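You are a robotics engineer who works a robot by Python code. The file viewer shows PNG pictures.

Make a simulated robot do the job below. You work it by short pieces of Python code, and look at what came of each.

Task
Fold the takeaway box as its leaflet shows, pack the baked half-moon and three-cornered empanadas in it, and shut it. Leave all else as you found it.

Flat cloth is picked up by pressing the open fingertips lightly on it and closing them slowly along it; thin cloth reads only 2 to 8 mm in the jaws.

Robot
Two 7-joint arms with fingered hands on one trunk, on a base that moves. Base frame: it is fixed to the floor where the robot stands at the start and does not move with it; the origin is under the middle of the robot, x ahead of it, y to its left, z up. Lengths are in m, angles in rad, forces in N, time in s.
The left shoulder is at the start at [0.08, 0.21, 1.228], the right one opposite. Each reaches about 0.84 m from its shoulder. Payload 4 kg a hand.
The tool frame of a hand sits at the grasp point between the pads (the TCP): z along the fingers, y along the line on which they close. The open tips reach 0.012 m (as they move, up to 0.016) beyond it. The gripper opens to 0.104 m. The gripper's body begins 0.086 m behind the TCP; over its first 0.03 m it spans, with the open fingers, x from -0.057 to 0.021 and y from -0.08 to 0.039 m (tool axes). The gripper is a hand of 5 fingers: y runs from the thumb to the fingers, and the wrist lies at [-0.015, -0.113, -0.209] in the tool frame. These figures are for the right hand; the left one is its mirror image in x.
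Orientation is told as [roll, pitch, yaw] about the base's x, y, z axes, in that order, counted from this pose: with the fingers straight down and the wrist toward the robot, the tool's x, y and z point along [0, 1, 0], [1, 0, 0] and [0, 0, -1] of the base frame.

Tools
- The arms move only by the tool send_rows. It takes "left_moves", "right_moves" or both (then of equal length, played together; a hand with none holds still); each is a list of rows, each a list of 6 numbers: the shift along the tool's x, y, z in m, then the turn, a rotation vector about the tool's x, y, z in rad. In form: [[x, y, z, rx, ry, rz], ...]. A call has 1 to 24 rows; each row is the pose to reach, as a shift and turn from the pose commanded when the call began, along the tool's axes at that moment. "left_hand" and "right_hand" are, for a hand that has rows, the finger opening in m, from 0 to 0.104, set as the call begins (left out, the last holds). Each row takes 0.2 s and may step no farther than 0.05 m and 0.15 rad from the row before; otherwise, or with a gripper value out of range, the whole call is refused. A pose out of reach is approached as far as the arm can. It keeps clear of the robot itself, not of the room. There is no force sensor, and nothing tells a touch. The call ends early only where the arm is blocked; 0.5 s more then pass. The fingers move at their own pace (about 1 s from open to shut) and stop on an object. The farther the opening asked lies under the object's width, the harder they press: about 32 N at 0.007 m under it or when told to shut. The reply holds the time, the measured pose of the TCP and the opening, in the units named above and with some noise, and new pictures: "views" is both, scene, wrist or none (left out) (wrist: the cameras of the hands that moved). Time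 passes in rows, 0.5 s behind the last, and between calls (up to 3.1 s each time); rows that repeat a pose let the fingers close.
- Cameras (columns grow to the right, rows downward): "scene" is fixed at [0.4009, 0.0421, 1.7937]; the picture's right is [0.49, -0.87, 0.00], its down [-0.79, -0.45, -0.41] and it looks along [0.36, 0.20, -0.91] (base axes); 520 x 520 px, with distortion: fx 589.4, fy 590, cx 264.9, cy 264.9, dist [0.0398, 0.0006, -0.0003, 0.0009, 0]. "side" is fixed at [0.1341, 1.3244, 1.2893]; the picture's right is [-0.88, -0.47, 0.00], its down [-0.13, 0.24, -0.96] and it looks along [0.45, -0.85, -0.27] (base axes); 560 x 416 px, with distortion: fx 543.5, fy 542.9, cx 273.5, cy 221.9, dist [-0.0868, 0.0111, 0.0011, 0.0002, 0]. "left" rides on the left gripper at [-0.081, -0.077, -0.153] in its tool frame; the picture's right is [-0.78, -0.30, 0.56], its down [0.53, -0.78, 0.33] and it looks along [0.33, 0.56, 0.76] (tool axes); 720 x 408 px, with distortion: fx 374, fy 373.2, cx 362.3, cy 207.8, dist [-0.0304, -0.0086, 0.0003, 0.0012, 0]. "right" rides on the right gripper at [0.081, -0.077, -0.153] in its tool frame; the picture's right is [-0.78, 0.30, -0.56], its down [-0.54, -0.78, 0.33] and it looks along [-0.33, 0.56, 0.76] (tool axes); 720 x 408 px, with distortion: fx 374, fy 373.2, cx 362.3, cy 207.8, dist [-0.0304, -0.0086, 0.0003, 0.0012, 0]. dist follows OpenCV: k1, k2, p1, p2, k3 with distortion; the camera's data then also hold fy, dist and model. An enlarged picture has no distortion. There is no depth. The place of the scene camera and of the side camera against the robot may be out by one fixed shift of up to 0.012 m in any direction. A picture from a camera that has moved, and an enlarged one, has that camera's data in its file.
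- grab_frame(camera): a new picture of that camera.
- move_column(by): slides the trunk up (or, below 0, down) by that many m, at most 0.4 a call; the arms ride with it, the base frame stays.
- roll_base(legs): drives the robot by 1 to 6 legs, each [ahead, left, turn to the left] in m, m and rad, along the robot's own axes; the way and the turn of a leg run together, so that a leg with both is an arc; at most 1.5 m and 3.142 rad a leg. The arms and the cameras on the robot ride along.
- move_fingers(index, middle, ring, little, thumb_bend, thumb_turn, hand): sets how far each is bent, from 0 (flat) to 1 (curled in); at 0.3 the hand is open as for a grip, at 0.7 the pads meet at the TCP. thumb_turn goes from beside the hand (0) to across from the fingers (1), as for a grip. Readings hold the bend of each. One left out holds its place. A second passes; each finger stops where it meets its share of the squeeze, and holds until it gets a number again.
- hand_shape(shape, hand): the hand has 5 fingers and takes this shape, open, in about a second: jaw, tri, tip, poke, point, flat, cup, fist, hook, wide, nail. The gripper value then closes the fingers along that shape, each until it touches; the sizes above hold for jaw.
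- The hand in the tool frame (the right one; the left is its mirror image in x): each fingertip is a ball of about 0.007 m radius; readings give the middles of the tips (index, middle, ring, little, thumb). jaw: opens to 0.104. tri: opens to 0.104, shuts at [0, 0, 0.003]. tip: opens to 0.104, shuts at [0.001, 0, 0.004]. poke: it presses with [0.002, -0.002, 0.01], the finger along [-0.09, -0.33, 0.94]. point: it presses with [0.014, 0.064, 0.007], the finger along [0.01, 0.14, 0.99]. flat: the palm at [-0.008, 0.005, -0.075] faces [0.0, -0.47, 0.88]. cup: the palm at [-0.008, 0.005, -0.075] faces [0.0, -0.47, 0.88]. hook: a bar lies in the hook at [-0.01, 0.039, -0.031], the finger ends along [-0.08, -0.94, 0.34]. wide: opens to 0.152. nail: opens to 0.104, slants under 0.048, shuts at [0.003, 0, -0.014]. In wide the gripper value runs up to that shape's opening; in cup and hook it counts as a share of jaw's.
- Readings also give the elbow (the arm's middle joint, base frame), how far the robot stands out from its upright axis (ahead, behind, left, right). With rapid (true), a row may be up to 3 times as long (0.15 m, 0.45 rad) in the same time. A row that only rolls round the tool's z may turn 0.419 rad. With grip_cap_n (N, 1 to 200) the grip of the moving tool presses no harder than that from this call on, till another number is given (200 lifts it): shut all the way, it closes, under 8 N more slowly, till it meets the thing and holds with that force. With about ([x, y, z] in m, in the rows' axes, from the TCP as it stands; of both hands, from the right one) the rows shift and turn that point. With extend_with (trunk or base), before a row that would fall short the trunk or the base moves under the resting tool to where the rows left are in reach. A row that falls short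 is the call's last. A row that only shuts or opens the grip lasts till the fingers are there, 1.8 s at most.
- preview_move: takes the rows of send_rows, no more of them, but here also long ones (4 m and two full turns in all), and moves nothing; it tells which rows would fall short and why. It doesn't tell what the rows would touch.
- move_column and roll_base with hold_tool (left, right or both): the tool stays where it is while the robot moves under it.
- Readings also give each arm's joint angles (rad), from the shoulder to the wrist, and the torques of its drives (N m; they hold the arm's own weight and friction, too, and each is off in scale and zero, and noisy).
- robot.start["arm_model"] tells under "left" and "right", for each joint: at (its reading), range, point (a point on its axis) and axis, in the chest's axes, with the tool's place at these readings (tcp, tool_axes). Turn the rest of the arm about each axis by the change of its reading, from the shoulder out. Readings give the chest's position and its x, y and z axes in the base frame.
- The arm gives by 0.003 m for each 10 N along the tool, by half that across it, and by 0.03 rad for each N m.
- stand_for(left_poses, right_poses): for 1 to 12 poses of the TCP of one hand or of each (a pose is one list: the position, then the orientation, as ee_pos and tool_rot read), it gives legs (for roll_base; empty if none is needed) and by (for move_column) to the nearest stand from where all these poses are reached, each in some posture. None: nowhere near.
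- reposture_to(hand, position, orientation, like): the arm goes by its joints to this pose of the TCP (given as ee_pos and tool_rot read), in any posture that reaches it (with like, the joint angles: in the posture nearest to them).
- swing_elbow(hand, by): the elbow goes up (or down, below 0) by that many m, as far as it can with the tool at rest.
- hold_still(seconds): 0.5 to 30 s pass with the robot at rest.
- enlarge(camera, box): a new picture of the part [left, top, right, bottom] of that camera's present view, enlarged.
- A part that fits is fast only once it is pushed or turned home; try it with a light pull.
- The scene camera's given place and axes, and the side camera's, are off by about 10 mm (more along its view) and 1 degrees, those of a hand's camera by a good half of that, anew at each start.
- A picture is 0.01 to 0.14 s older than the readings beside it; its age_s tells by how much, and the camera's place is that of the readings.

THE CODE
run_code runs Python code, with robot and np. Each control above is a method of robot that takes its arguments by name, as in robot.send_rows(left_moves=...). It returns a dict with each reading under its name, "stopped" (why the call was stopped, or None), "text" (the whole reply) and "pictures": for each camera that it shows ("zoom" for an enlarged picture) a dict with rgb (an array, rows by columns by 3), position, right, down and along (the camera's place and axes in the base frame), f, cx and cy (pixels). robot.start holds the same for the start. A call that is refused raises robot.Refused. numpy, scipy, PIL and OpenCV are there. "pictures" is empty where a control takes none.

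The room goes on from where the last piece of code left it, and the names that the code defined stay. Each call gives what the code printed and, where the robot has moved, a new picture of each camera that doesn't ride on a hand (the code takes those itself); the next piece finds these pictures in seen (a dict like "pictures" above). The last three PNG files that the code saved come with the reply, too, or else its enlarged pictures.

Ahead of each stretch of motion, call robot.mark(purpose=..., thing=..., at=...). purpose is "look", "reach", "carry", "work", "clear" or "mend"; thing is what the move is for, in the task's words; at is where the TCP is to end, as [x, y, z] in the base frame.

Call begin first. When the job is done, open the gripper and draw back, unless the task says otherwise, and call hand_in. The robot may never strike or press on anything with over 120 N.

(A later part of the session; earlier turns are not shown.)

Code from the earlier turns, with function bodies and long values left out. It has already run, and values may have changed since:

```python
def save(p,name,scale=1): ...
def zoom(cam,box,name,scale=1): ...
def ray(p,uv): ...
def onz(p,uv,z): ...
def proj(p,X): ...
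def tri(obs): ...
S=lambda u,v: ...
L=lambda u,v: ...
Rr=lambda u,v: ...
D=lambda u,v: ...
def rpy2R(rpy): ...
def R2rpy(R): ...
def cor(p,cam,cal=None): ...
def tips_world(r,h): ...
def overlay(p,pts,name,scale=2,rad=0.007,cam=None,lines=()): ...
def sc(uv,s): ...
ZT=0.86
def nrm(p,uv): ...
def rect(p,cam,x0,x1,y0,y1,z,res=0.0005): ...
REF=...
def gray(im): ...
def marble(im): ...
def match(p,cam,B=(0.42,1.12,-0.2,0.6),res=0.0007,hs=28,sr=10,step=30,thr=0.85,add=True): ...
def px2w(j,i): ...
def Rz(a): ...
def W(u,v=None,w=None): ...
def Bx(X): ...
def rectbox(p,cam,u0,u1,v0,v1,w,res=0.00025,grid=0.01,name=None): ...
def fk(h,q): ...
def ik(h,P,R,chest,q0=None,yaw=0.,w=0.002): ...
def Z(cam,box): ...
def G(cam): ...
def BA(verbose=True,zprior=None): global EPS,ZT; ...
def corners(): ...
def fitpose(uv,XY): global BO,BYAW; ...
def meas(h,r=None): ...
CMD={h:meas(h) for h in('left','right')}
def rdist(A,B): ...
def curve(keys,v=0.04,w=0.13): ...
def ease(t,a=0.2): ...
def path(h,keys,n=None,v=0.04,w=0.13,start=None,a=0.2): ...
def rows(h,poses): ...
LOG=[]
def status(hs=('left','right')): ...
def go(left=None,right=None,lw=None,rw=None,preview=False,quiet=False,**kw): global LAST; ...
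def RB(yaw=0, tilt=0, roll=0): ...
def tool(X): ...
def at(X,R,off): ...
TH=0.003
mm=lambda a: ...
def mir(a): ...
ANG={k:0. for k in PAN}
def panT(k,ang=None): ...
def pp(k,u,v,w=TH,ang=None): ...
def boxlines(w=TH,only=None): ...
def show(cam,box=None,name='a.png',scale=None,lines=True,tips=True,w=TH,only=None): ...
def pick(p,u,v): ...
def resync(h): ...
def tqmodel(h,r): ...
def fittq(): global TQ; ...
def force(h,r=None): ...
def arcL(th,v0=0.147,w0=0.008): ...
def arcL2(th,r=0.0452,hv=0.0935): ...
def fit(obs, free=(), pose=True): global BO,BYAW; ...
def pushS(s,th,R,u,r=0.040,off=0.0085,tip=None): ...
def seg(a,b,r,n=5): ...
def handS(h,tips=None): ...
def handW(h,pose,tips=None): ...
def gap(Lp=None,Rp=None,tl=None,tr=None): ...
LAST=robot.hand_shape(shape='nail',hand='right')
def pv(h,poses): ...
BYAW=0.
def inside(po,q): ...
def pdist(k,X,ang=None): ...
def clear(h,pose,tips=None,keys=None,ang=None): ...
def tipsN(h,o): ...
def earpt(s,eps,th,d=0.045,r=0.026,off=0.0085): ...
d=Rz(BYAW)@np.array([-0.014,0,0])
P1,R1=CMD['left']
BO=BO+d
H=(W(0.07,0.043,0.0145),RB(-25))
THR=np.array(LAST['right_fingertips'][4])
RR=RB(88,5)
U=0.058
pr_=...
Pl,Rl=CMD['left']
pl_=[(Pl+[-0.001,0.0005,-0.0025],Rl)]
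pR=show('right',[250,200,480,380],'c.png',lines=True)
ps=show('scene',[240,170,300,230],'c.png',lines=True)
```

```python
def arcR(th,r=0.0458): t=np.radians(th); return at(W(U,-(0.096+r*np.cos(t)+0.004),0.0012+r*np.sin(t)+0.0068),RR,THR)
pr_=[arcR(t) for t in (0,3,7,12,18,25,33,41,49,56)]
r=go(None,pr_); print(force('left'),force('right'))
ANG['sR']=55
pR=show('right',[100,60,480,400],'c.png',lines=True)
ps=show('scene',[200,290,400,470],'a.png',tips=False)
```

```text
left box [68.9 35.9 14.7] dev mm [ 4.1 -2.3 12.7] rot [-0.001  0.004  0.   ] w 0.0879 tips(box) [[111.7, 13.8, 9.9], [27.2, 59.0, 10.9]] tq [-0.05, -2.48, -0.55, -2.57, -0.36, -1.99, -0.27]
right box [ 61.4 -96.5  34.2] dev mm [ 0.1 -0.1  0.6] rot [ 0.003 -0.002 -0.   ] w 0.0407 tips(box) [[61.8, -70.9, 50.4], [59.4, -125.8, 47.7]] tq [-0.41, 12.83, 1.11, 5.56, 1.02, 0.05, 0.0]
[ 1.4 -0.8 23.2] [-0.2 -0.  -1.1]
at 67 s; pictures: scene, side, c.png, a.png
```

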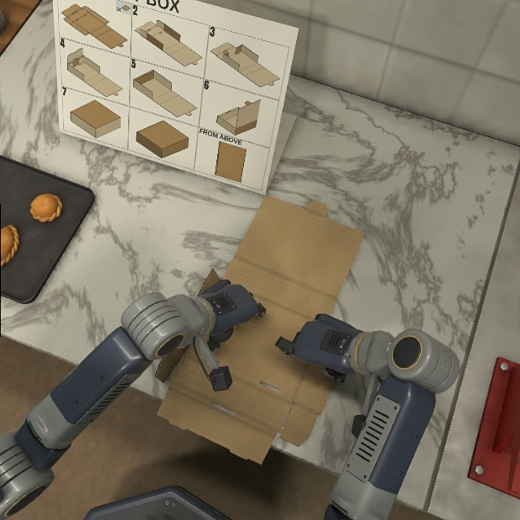

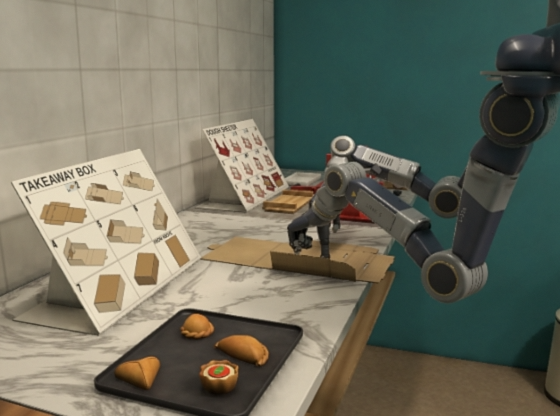

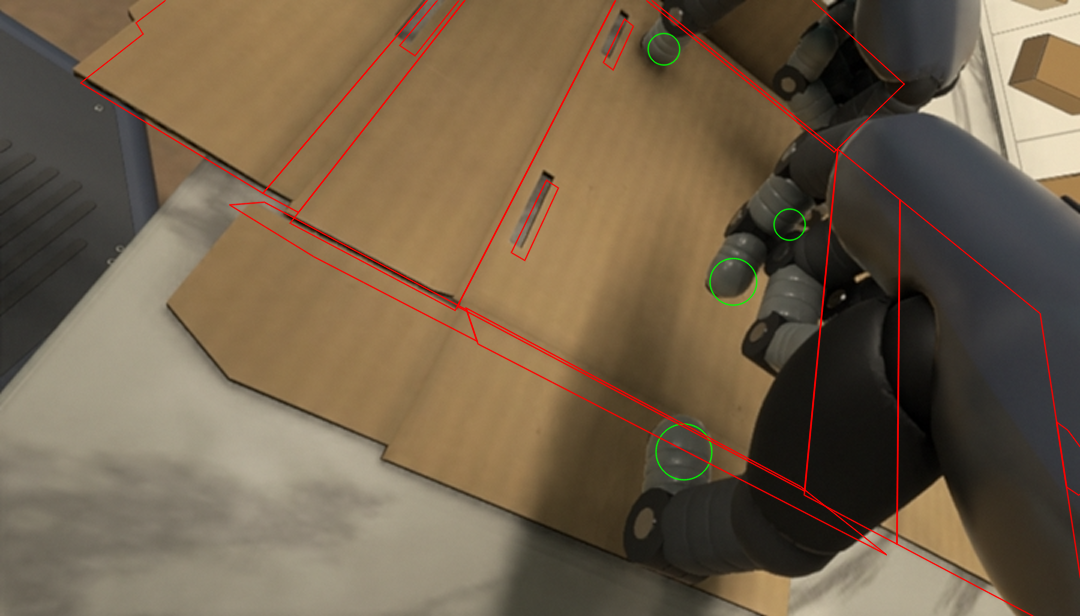

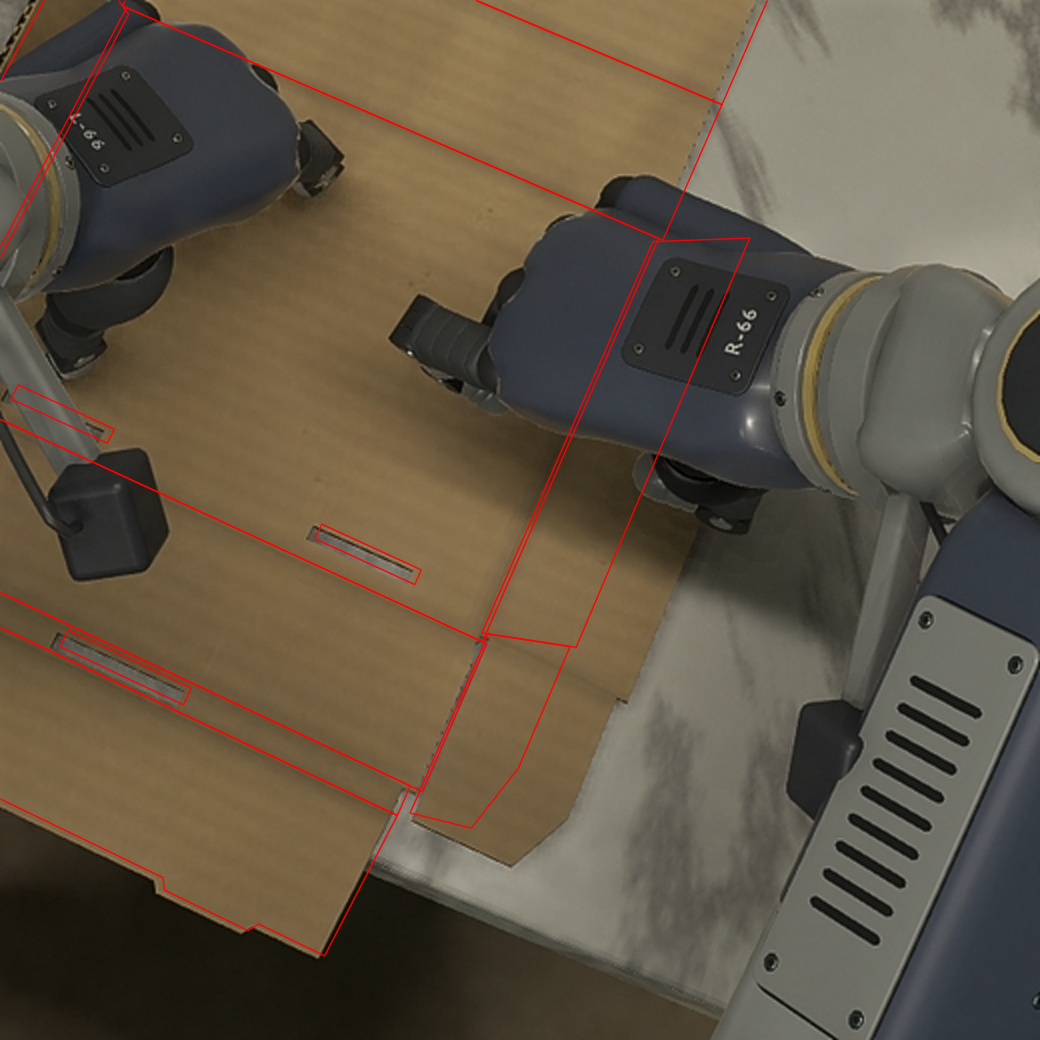

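```python
pR=show('right',[130,150,400,400],'c.png',lines=False)
ps=show('scene',[130,170,430,470],'a.png',tips=False,lines=False)
pd=show('side',[270,215,400,290],'b.png',lines=False)
print(LAST['left_fingertips'],LAST['right_fingertips'])
```

```text
[[-0.0007, 0.0482, 0.0047], [0.0077, -0.0029, -0.0514], [0.0247, -0.0063, -0.0588], [0.0372, -0.0078, -0.066], [0.002, -0.0476, 0.004]] [[0.0004, 0.027, -0.0138], [-0.0095, -0.0027, -0.0473], [-0.0253, -0.0067, -0.0545], [-0.0368, -0.0075, -0.0619], [0.0009, -0.028, -0.016]]
at 67 s; pictures: c.png, a.png, b.png
```

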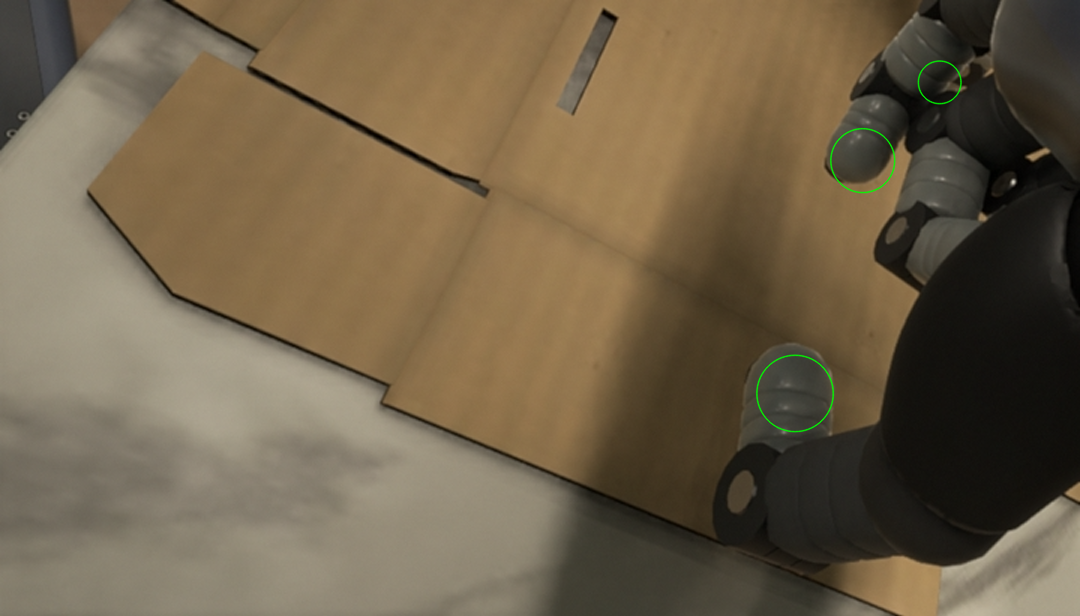

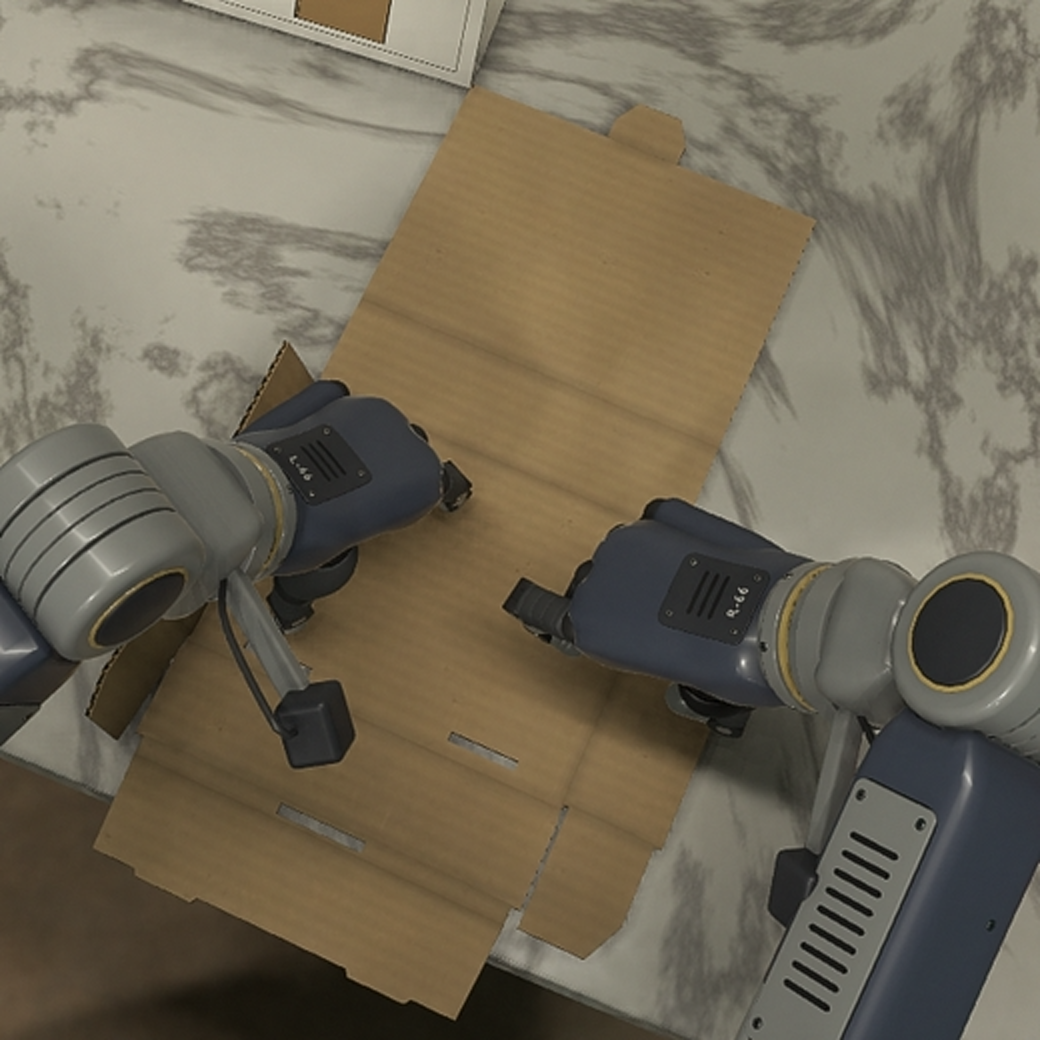

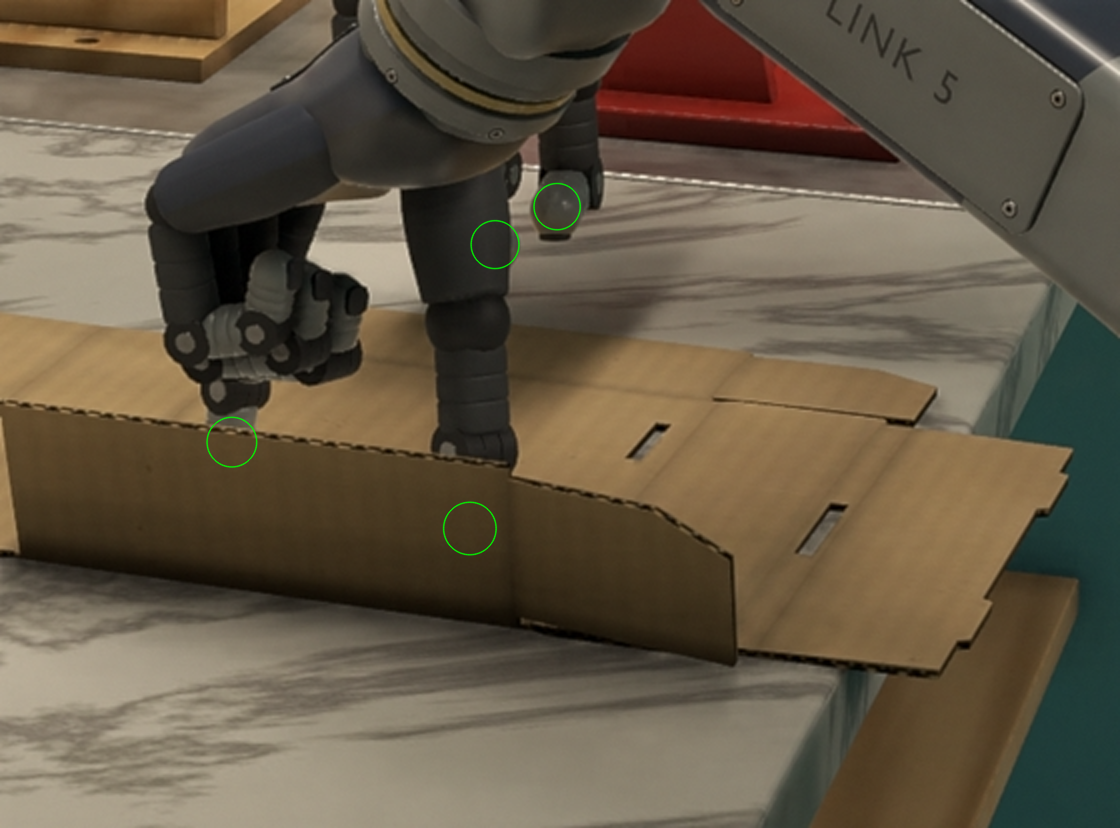

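```python
ANG['sR']=0
fit([(ps,{'lidL':(473,86),'lidR':(816,221),'innerL':(94,847),'innerR':(454,1019),'eRout':(584,958),'sLb':(287,341),'eLout':(89,717),'eLin':(118,738)})],['sL','eL'])
EDGE=[np.array([0.535,-0.18]),np.array([0.455,0.35])]
e1=onz(*pick(ps,560,990),ZT); e2=onz(*pick(ps,50,775),ZT); print(e1,e2)
c=cor(REF[2],'scene'); save(REF[2],'b.png',2)
resync('right'); status()
RR=RB(88,7)
pr_=path('right',[at(W(0.14,-0.134,0.028),RR,THR),at(W(0.153,-0.134,0.0085),RR,THR)],n=6)
Pl,Rl=CMD['left']; Pl2=Pl+[0.002,-0.001,0.0085]
pl_=path('left',[(Pl2,Rl)],n=6)
robot.mark(purpose='mend',thing='takeaway box',at=[float(x) for x in pr_[-1][0]])
r=go(pl_,pr_); print(force('left'),force('right'))
pR=show('right',[130,150,480,400],'c.png',lines=True)
```

```text
box [0.5633 0.1678 0.8497] 5.84 {'sL': np.float64(72.0), 'eL': np.float64(-8.1)} res {'lidL': 0.4, 'lidR': 0.8, 'innerL': 0.4, 'innerR': 0.6, 'eRout': 0.5, 'sLb': 0.6, 'eLout': 0.9, 'eLin': 0.6}
[0.5037 0.033  0.8497] [0.4679 0.2838 0.8497]
left box [70.3 33.3 14.7] dev mm [ 4.1 -2.3 12.7] rot [-0.001  0.004  0.   ] w 0.0879 tips(box) [[113.0, 10.9, 9.9], [28.7, 56.5, 10.9]] tq [-0.05, -2.48, -0.55, -2.57, -0.36, -1.99, -0.27]
right box [ 62.  -99.2  34.2] dev mm [0. 0. 0.] rot [ 0.003 -0.002 -0.   ] w 0.0407 tips(box) [[62.6, -73.5, 50.4], [59.9, -128.4, 47.7]] tq [-0.41, 12.83, 1.11, 5.56, 1.02, 0.05, 0.0]
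left box [69.6 33.3 16.7] dev mm [ 1.4 -1.3  6.2] rot [-0.001 -0.005 -0.001] w 0.0895 tips(box) [[105.6, 15.2, 10.9], [31.9, 51.6, 11.5]] tq [-0.26, 3.4, -0.08, 2.01, -0.05, -0.21, -0.08]
right box [ 154.7 -104.5   -3.5] dev mm [-1.5 -0.3 -0.7] rot [-0.002 -0.001  0.005] w 0.0408 tips(box) [[155.1, -79.4, 13.5], [152.9, -134.2, 9.1]] tq [0.65, 15.69, 0.79, 5.0, 0.82, -0.32, 0.04]
[-0.5  0.4 11.5] [ 0.   1.5 -0. ]
at 70 s; pictures: scene, side, b.png, c.png
```

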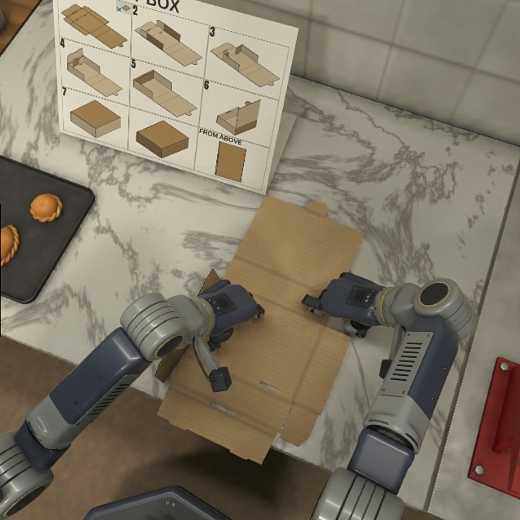

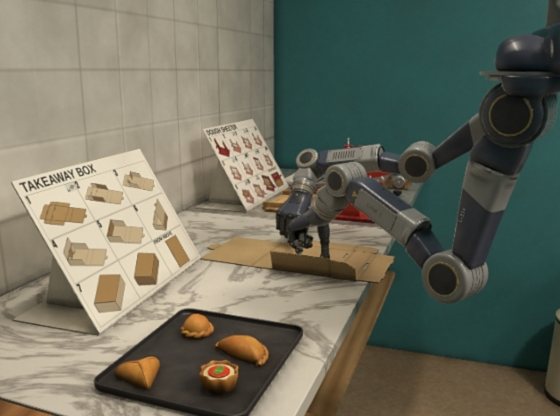

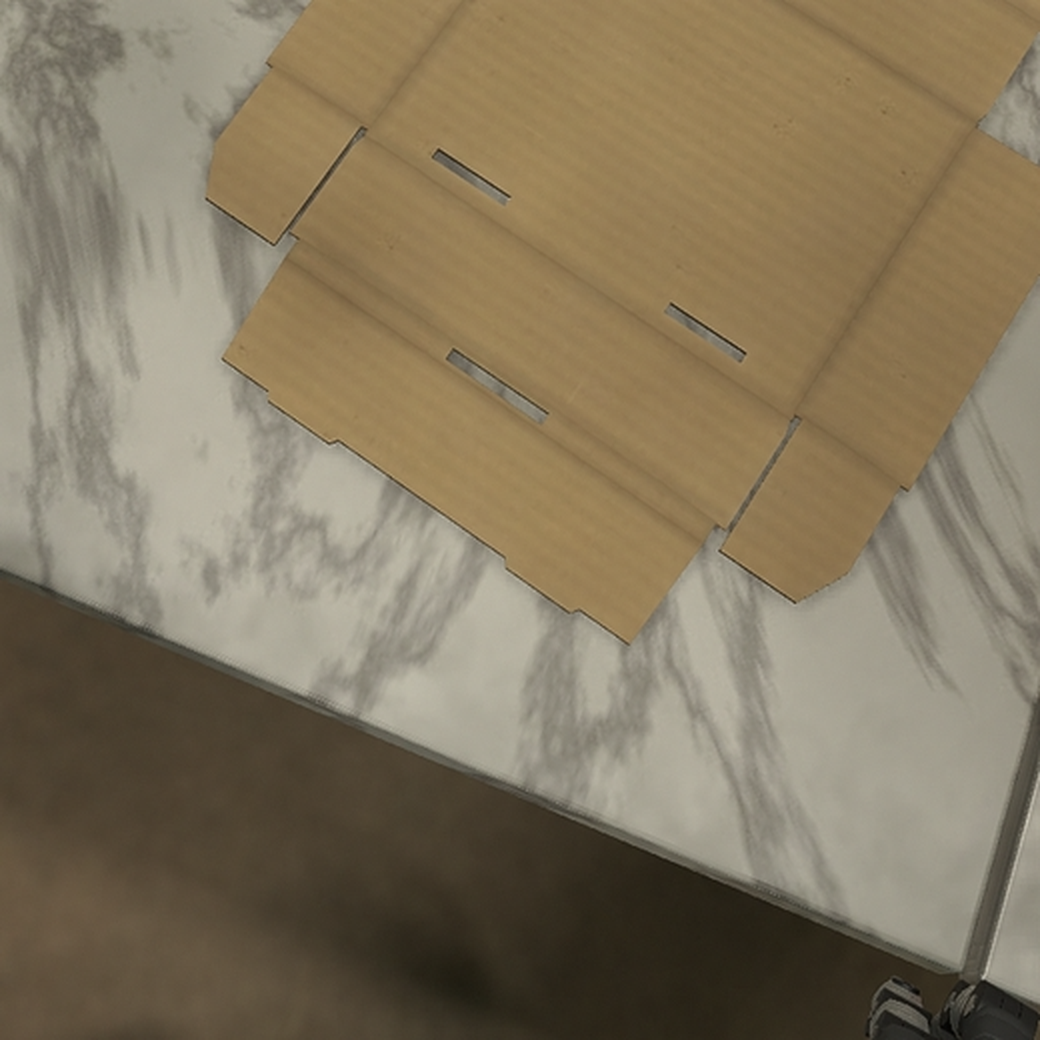

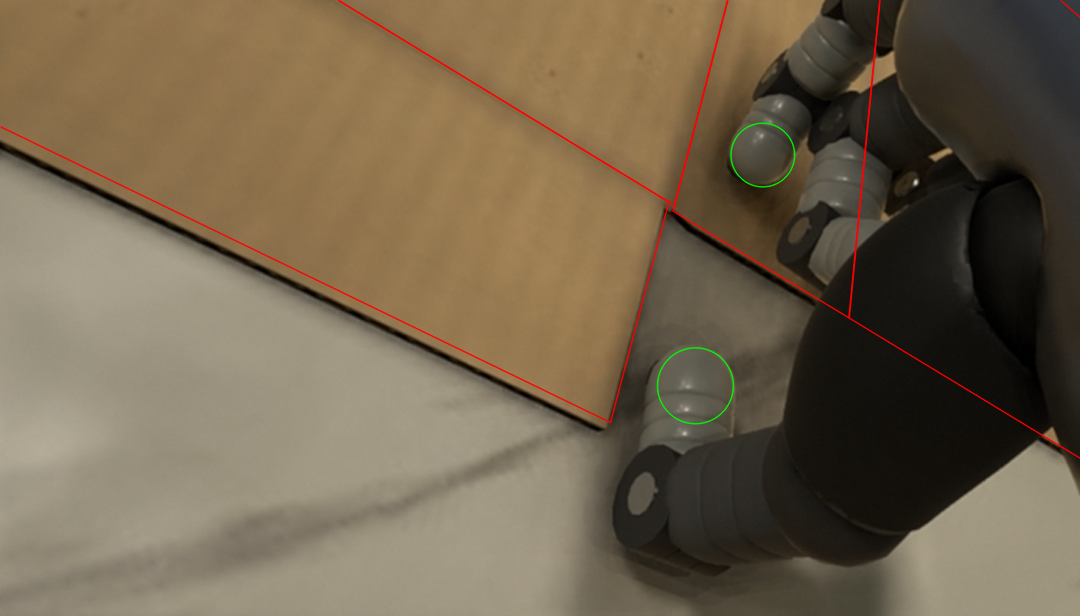

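```python
e1=onz(c,sc((150,636),2),ZT); e2=onz(c,sc((880,946),2),ZT); print(e1,e2)
EN=np.array([e1[1]-e2[1],e2[0]-e1[0],0]); EN/=np.linalg.norm(EN); E0=e1; print(EN)
def ed(X): return (np.array(X)-E0)@EN
def moved(pose,BO0,Y0,BO1,Y1): Rr=Rz(Y1-Y0); return (BO1+Rr@(pose[0]-BO0),Rr@pose[1])
B0,Y0=BO.copy(),BYAW
kr=at(W(0.1455,-0.132,0.0085),RR,THR); kl=(CMD['left'][0]+[0,0,0.002],CMD['left'][1])
BYAW=np.radians(-2); BO=np.array([0.49,0.158,ZT]); BO=BO-EN*(ed(W(0.014,-0.14,0))+0.016)
print(BO,[round(ed(W(u,v,0))*1e3) for u,v in ((0.014,-0.14),(0.03,0.05),(0.105,0),(0,0.096))])
B1,Y1=BO.copy(),BYAW
ts=[ease((i+1)/10,.3) for i in range(10)]
pr_=[kr]+[moved(kr,B0,Y0,B0+(B1-B0)*t,Y0+(Y1-Y0)*t) for t in ts]
pl_=[kl]+[moved(kl,B0,Y0,B0+(B1-B0)*t,Y0+(Y1-Y0)*t) for t in ts]
go(pl_,pr_,preview=True)
r=go(pl_,pr_); print(force('left'),force('right'))
ps=show('scene',[100,200,400,500],'a.png',tips=False,lines=True)
pR=show('right',[100,60,480,400],'c.png',lines=True)
```

```text
[0.4905 0.1278 0.8497] [ 0.5287 -0.1447  0.8497]
[0.9903 0.1388 0.    ]
[0.4809 0.1567 0.8497] [-16, 33, 98, 11]
11 rows: every row is in reach
left fingertips at the last pose, as now bent (base frame): [[0.586, 0.169, 0.856], [0.552, 0.197, 0.915], [0.557, 0.213, 0.923], [0.562, 0.223, 0.928], [0.514, 0.208, 0.856]]
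right fingertips at the last pose, as now bent (base frame): [[0.627, 0.075, 0.863], [0.634, 0.041, 0.892], [0.65, 0.035, 0.9], [0.662, 0.032, 0.907], [0.623, 0.02, 0.857]]
left box [68.5 34.3 12.8] dev mm [ 0.1 -0.5  0.3] rot [-0.001 -0.     0.003] w 0.0905 tips(box) [[116.3, 9.9, 8.5], [20.3, 58.9, 9.3]] tq [-0.4, 5.67, -0.12, 4.99, 0.09, 0.64, -0.01]
right box [ 149.4 -101.7   -2.7] dev mm [0.7 0.7 0.1] rot [0.    0.004 0.006] w 0.0415 tips(box) [[149.8, -76.5, 14.3], [144.6, -130.7, 8.9]] tq [0.2, 11.45, 0.87, 5.02, 0.65, 0.25, -0.06]
[-0.4  0.6  3.2] [-1.3  0.8  1.4]
at 73 s; pictures: scene, side, a.png, c.png
```

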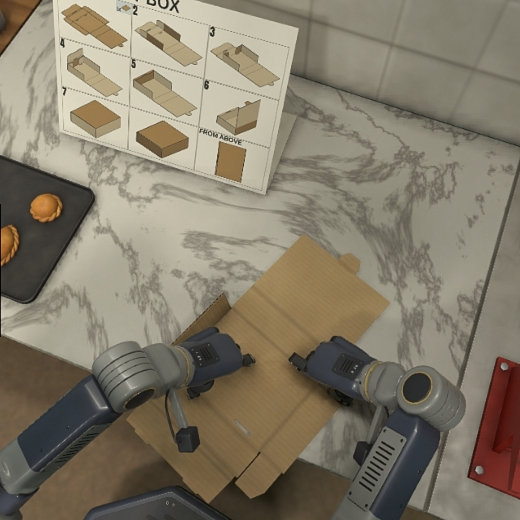

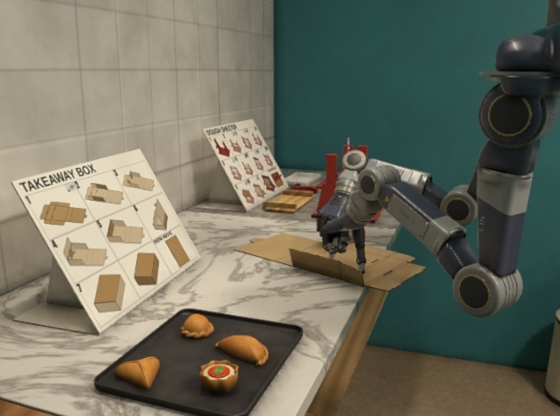

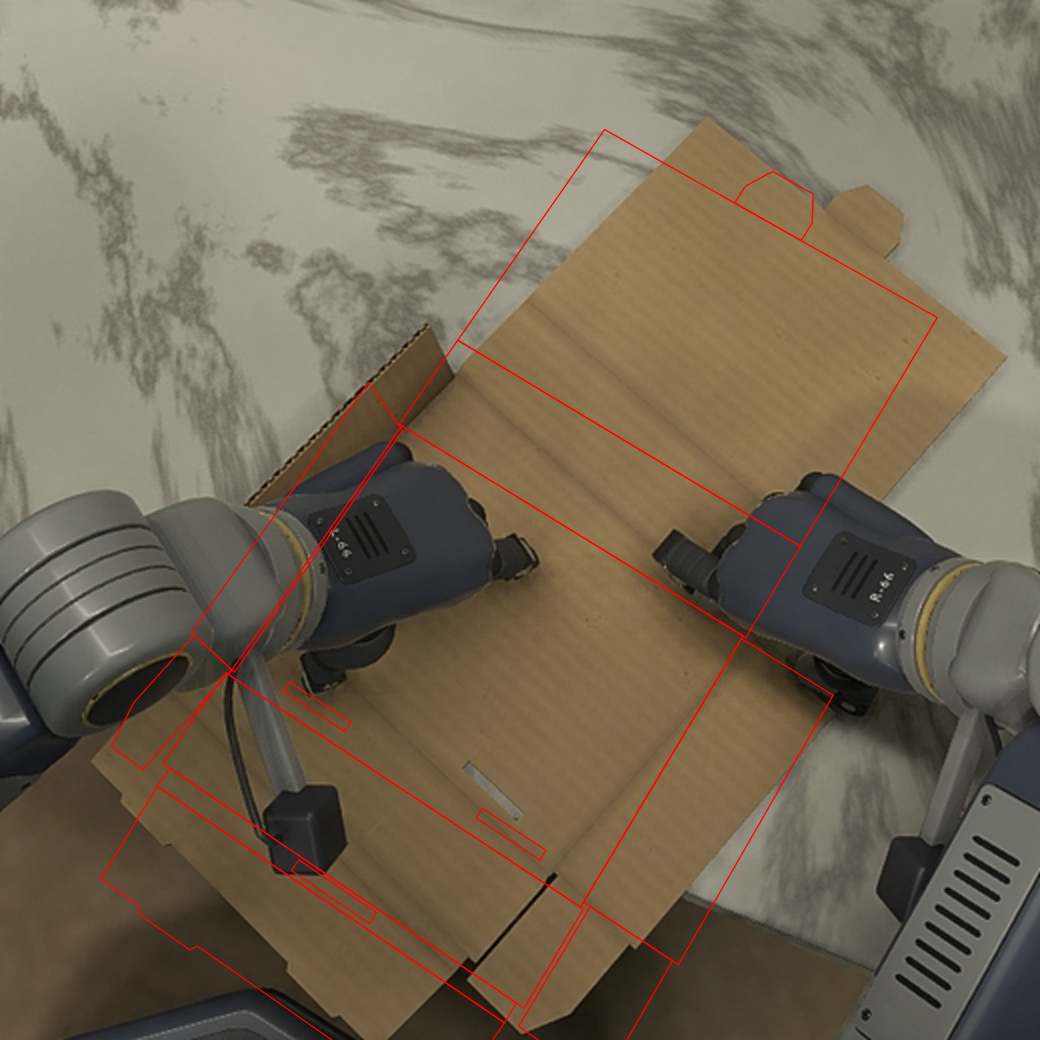

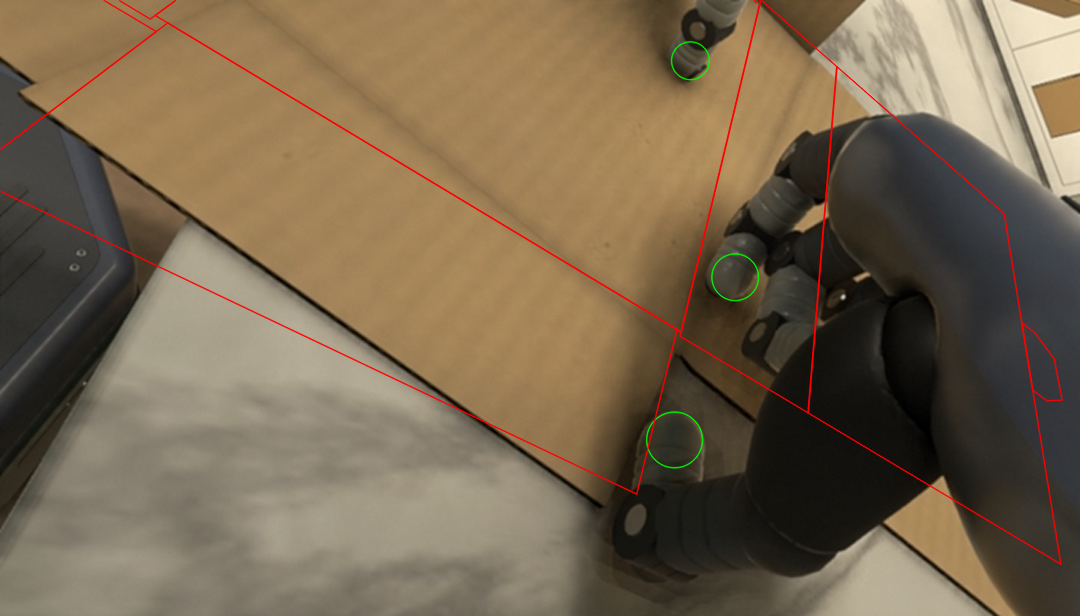

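```python
fit([(ps,{'lidL':(706,118),'lidR':(1007,357),'innerL':(91,761),'eRin':(468,979),'sLb':(429,323),'sRf':(637,947),'slotRL':(467,766),'slotRR':(519,817)}),(pR,{'sRf':(18,93)})],['sL'])
status(); print([round(ed(W(u,v,0))*1e3) for u,v in ((0.0025,-0.145),(0.012,-0.137),(0.012,-0.156),(0.03,0.05),(0.105,0),(0,0.096),(0,0))])
print(Bx(onz(*pick(pR,190,220),ZT)),ed(onz(*pick(pR,190,220),ZT)),ed(onz(*pick(pR,5,560),ZT)))
```

```text
box [0.5027 0.1734 0.8497] -12.08 {'sL': np.float64(69.9), 'eL': np.float64(-8.1)} res {'lidL': 0.9, 'lidR': 0.8, 'innerL': 0.8, 'eRin': 0.3, 'sLb': 1.3, 'sRf': 1.8, 'slotRL': 0.6, 'slotRR': 1.2}
left box [43.5 24.9 12.8] dev mm [ 0.1 -0.5  0.3] rot [-0.001 -0.     0.003] w 0.0905 tips(box) [[94.9, 9.3, 8.5], [-8.2, 40.7, 9.3]] tq [-0.4, 5.67, -0.12, 4.99, 0.09, 0.64, -0.01]
right box [147.  -94.8  -2.7] dev mm [0.7 0.7 0.1] rot [0.    0.004 0.006] w 0.0415 tips(box) [[143.0, -70.0, 14.3], [147.3, -124.2, 8.9]] tq [0.2, 11.45, 0.87, 5.02, 0.65, 0.25, -0.06]
[-29, -17, -24, 64, 117, 51, 18]
[ 0.0354 -0.1461  0.    ] 0.0015650221580450416 0.003511372879122502
at 73 s; pictures: none, as the robot has not moved
```

```python
resync('right')
H=(W(0.072,0.032,0.0145),RB(-24)); Hp=(H[0]+Rz(BYAW-np.radians(24))@[-0.002,0,-0.0095],H[1])
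pl_=path('left',[(CMD['left'][0]+[0.002,0,0.009],CMD['left'][1]),(H[0]+[0,0,0.007],H[1]),H],n=6)+[((H[0]+Hp[0])/2,H[1]),Hp]
RR=RB(90,28)
pr_=path('right',[at(W(0.14,-0.135,0.026),RB(97,10),THR),at(W(0.04,-0.158,0.025),RB(92,24),THR),at(W(0.011,-0.162,0.005),RR,THR),at(W(0.011,-0.156,-0.011),RR,THR),at(W(0.011,-0.137,-0.011),RR,THR)],n=13)
ths=(0,10,22,35,50,65,80,95,110,122,132,139,143); us=np.interp(ths,[0,22,65],[0.011,0.012,0.04]); tl=np.interp(ths,[0,22,90,143],[28,26,15,20]); offs=np.interp(ths,[0,80,105,130,143],[8.5,8.5,9,9.5,9])
arc=[pushS(-1,t,RB(90,a),u,r=0.041,off=o/1e3,tip=THR) for t,a,o,u in zip(ths,tl,offs,us)]
print(gap([H],pr_+arc))
for k in pr_:
    X,r_=handW('right',k); low=X[:,2]-r_<ZT+0.001
    print(np.round(Bx(k[0]+k[1]@THR)*1e3),clear('right',k,None,['sR','eR','base','front']),'edge',round(1e3*(-ed(X[low])-r_[low]).min()) if low.any() else None)
go(pl_,pr_,preview=True); go(None,[pr_[-1]]+arc,preview=True)
```

```text
[ 43.  49.  55.  61.  69.  77.  89. 101. 110. 117. 111. 101.  97.  96.  95.  93.  86.  76.  63.  53.  43.  34.  27.  22.  18.  16.]
[ 148. -126.   12.] {'sR': 3.1, 'eR': 135.9, 'base': 8.1, 'front': 130.0} edge None
[ 144. -132.   22.] {'sR': 11.8, 'eR': 133.8, 'base': 19.4, 'front': 131.9} edge None
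[ 134. -136.   27.] {'sR': 16.4, 'eR': 124.8, 'base': 26.3, 'front': 127.2} edge None
[ 119. -140.   27.] {'sR': 17.2, 'eR': 109.4, 'base': 29.4, 'front': 113.7} edge None
[  99. -145.   27.] {'sR': 17.3, 'eR': 90.6, 'base': 32.0, 'front': 97.1} edge None
[  78. -150.   27.] {'sR': 17.2, 'eR': 70.6, 'base': 34.1, 'front': 79.8} edge None
[  58. -154.   26.] {'sR': 17.6, 'eR': 51.9, 'base': 36.1, 'front': 64.1} edge None
[  39. -158.   25.] {'sR': 18.2, 'eR': 36.7, 'base': 38.0, 'front': 52.4} edge None
[  19. -162.   16.] {'sR': 13.3, 'eR': 19.9, 'base': 33.0, 'front': 37.3} edge None
[  11. -161.    0.] {'sR': 8.2, 'eR': 12.3, 'base': 20.5, 'front': 22.5} edge 21
[  11. -153.  -11.] {'sR': 4.0, 'eR': 8.1, 'base': 6.4, 'front': 11.0} edge 18
[  11. -142.  -11.] {'sR': 3.0, 'eR': 5.0, 'base': 4.0, 'front': 9.9} edge 14
[  11. -137.  -11.] {'sR': 3.0, 'eR': 5.0, 'base': 4.0, 'front': 9.9} edge 12
13 rows: every row is in reach
left fingertips at the last pose, as now bent (base frame): [[0.622, 0.159, 0.85], [0.581, 0.199, 0.901], [0.588, 0.214, 0.909], [0.594, 0.225, 0.916], [0.535, 0.222, 0.851]]
right fingertips at the last pose, as now bent (base frame): [[0.496, 0.085, 0.863], [0.497, 0.041, 0.878], [0.511, 0.031, 0.883], [0.522, 0.024, 0.889], [0.483, 0.037, 0.838]]
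14 rows: every row is in reach
right fingertips at the last pose, as now bent (base frame): [[0.539, 0.148, 0.9], [0.541, 0.108, 0.921], [0.555, 0.098, 0.927], [0.566, 0.092, 0.933], [0.525, 0.098, 0.882]]
at 73 s; pictures: scene, side
```

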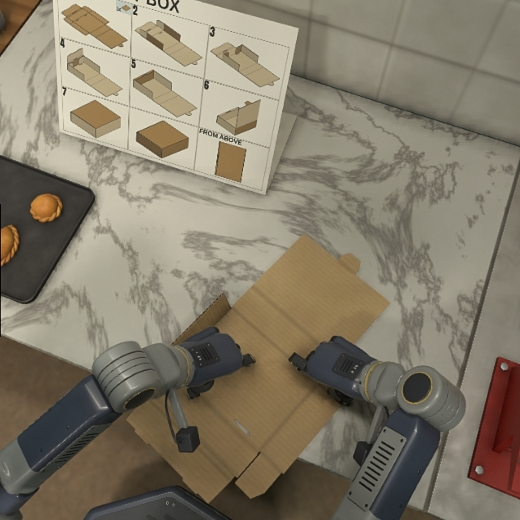

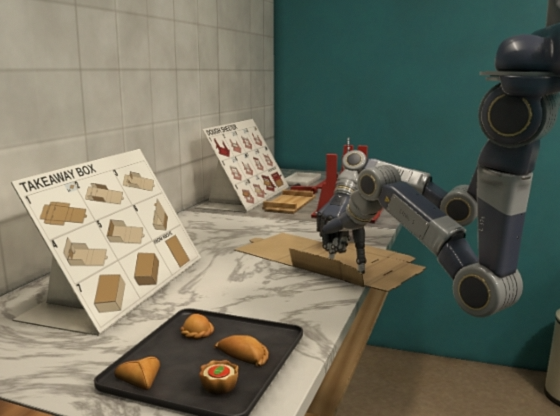

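```python
robot.mark(purpose='reach',thing='right side wall of the takeaway box',at=[float(x) for x in pr_[-1][0]])
r=go(pl_,pr_); print(force('left'),force('right'))
pR=show('right',[100,60,480,400],'c.png',lines=True)
```

```text
left box [73.5 31.  12.9] dev mm [ 2.9 -2.5  7.9] rot [0.003 0.005 0.005] w 0.0882 tips(box) [[124.7, 8.4, 9.2], [24.4, 53.0, 10.7]] tq [0.19, 0.95, 0.24, 1.08, -0.52, -0.83, -0.22]
right box [  11.5 -105.5  -11.5] dev mm [-1.7  0.1 -0.6] rot [-0.002  0.     0.002] w 0.0409 tips(box) [[11.1, -88.1, 13.4], [9.7, -137.6, -11.5]] tq [0.2, 4.33, 0.25, 5.43, 1.39, 0.0, -0.08]
[ 1.  -1.6 14. ] [0.3 0.9 0.2]
at 76 s; pictures: scene, side, c.png
```

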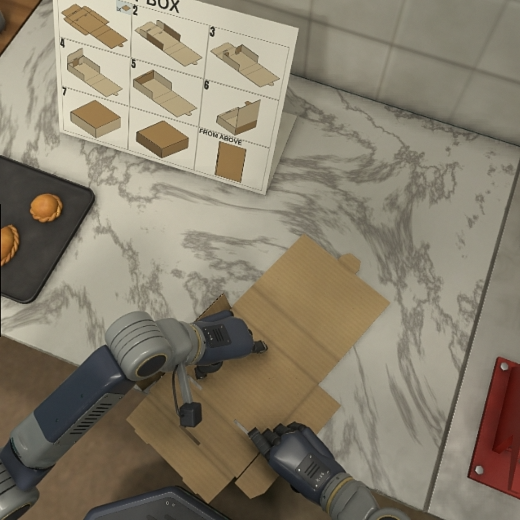

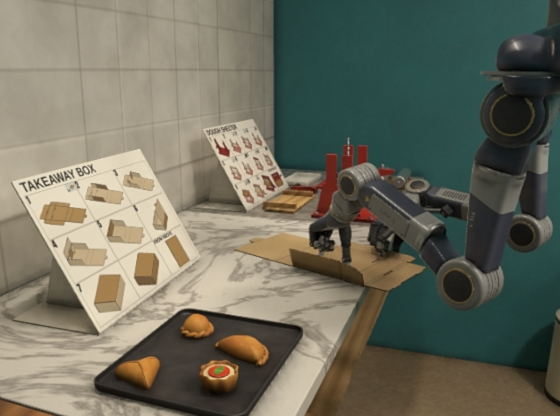

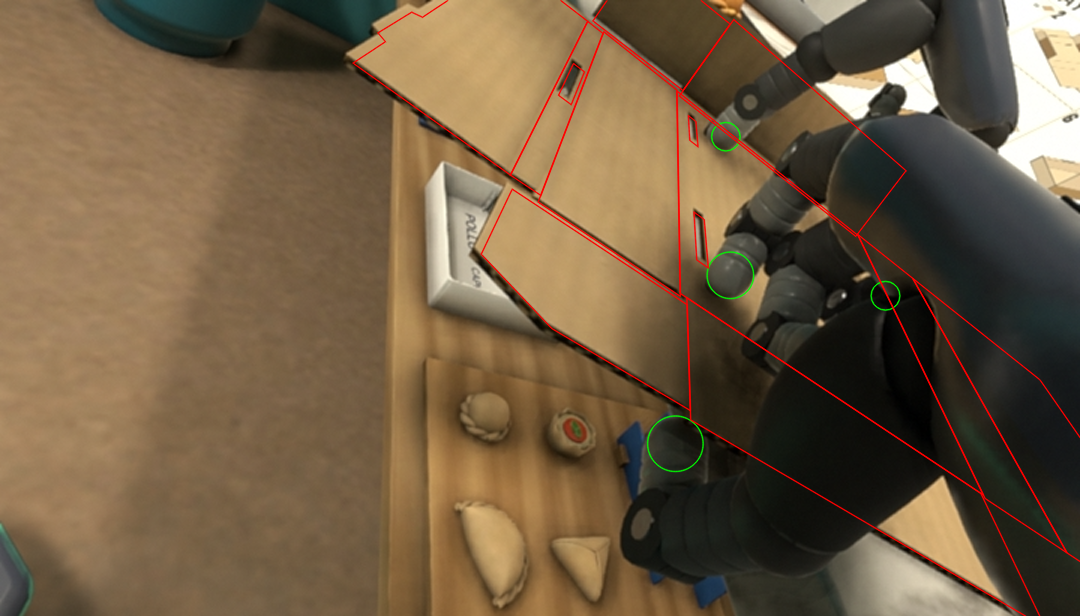

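```python
us=np.interp(ths,[0,22,65],[0.014,0.015,0.04])
arc=[pushS(-1,t,RB(90,a),u,r=0.041,off=o/1e3,tip=THR) for t,a,o,u in zip(ths,tl,offs,us)]
pl_=[(CMD['left'][0]+[0,0,-0.0015],CMD['left'][1])]
robot.mark(purpose='work',thing='right side wall of the takeaway box',at=[float(x) for x in arc[-1][0]])
r=go(pl_,arc); print(force('left'),force('right'))
ANG['sR']=138
pR=show('right',[100,60,480,400],'c.png',lines=True)
ps=show('scene',[140,290,360,510],'a.png',tips=False,lines=True)
```

```text
left box [73.1 30.7 12.3] dev mm [ 2.4 -2.7  8.8] rot [-0.001 -0.004  0.005] w 0.0892 tips(box) [[120.4, 9.7, 8.8], [23.9, 52.2, 9.4]] tq [-0.65, 0.43, -0.82, -1.09, -0.35, -1.35, -0.14]
right box [ 42.7 -39.5  30.6] dev mm [ 0.  -2.4  1.6] rot [-0.002 -0.003 -0.006] w 0.0417 tips(box) [[42.3, -18.8, 52.8], [38.3, -70.6, 36.0]] tq [-1.81, 4.17, -1.39, 3.73, 1.42, -0.01, 0.08]
[ 0.5  0.7 19.1] [ 1.4 -4.9  5.1]
at 79 s; pictures: scene, side, c.png, a.png
```

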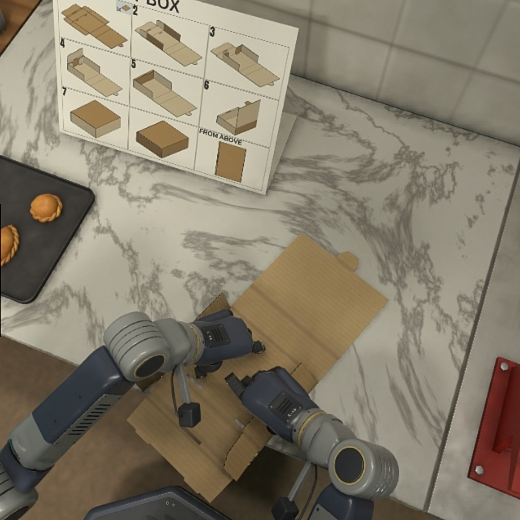

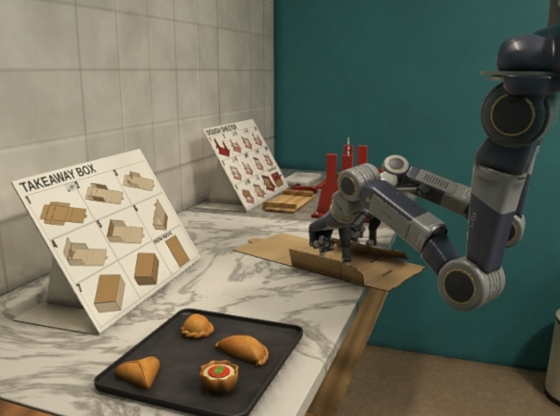

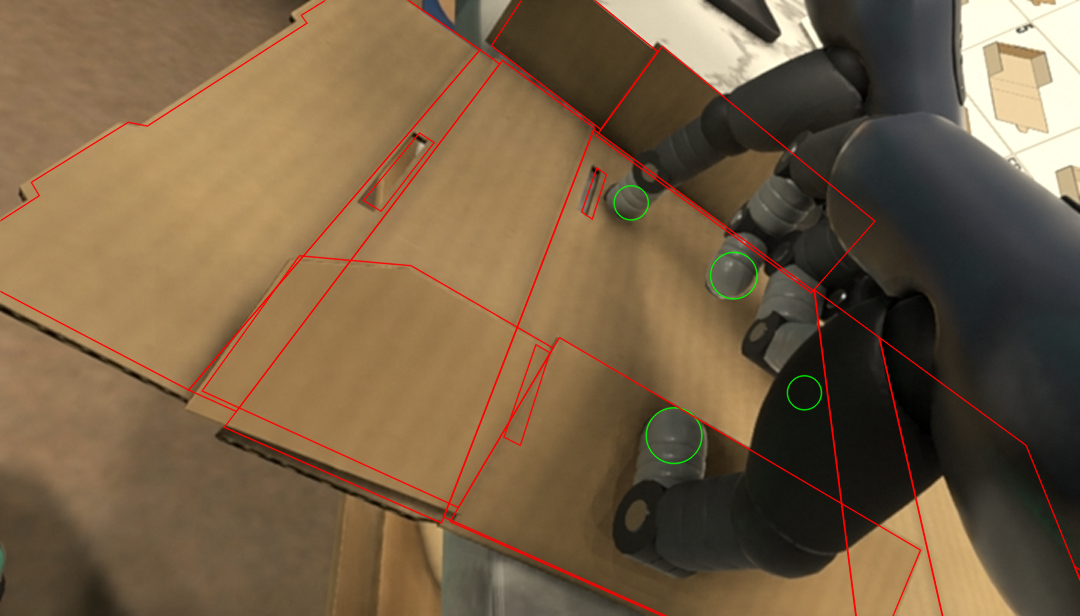

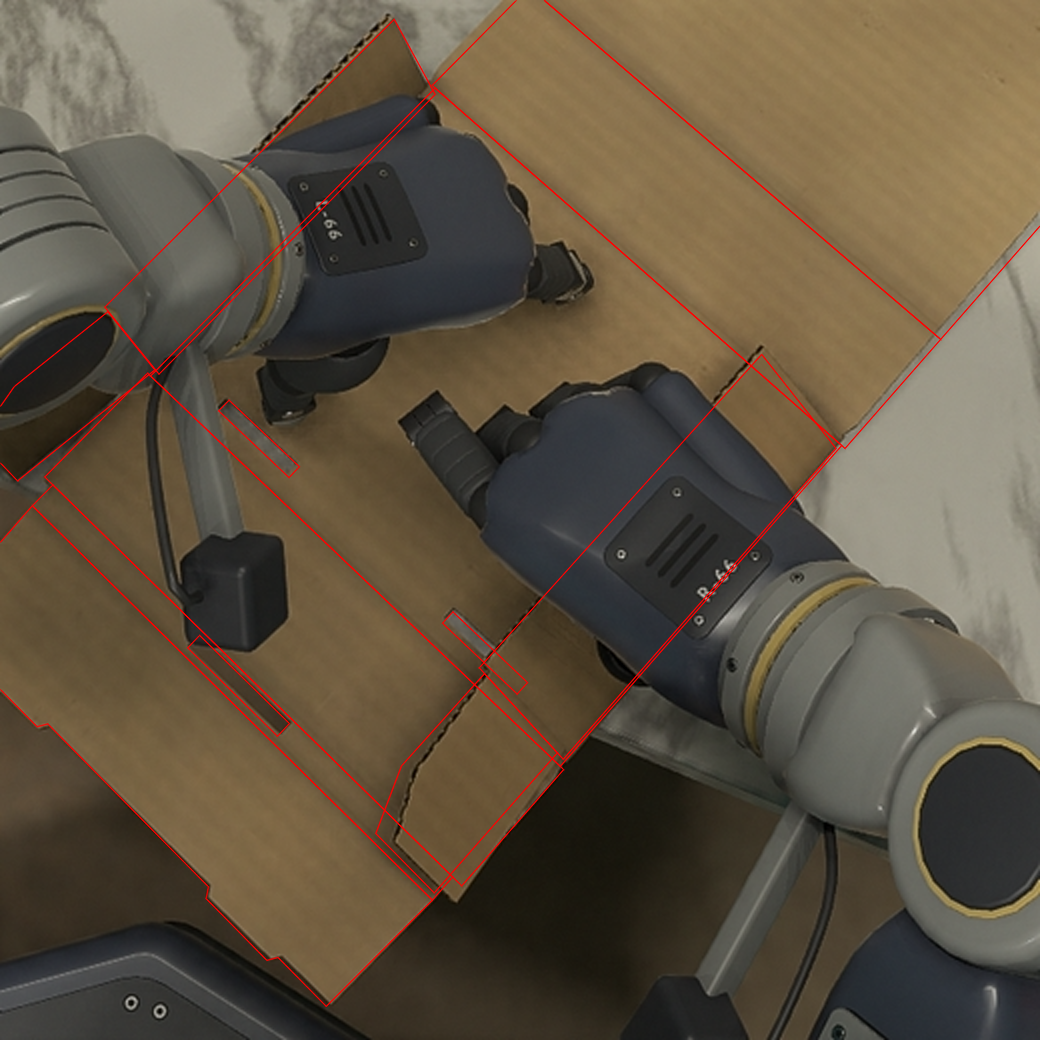

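```python
pr_=[pushS(-1,t,RB(90,a),0.04,r=0.042,off=0.011,tip=THR) for t,a in ((128,17),(108,13))]
pr_+=[at(W(0.034,-0.112,0.052),RB(90,8),THR),at(W(0.022,-0.134,0.068),RB(90,3),THR),at(W(0.008,-0.152,0.080),RB(90,0),THR)]
robot.mark(purpose='reach',thing='right ear of the takeaway box',at=[float(x) for x in W(-0.043,-0.158,0.03)])
r=go(None,pr_); print(force('left'),force('right'))
ANG['sR']=70
pR=show('right',[100,60,480,400],'c.png',lines=True)
ps=show('scene',[140,290,360,510],'a.png',tips=False,lines=False)
```

```text
left box [72.8 30.6 12.3] dev mm [ 2.1 -2.7  8.8] rot [ 0.001 -0.004  0.002] w 0.0918 tips(box) [[117.1, 11.3, 8.3], [23.7, 52.3, 9.5]] tq [-0.11, -0.11, -0.34, -0.74, -0.63, -1.01, -0.18]
right box [  10.1 -125.3   65.1] dev mm [-0.4 -1.4 -0.1] rot [ 0.002  0.004 -0.001] w 0.0408 tips(box) [[9.8, -98.4, 79.0], [9.8, -153.6, 80.8]] tq [-0.18, 6.52, 0.17, 4.31, 0.76, 0.41, -0.03]
[-0.7 -0.1 19.1] [-0.  -0.2  0.2]
at 82 s; pictures: scene, side, c.png, a.png
```

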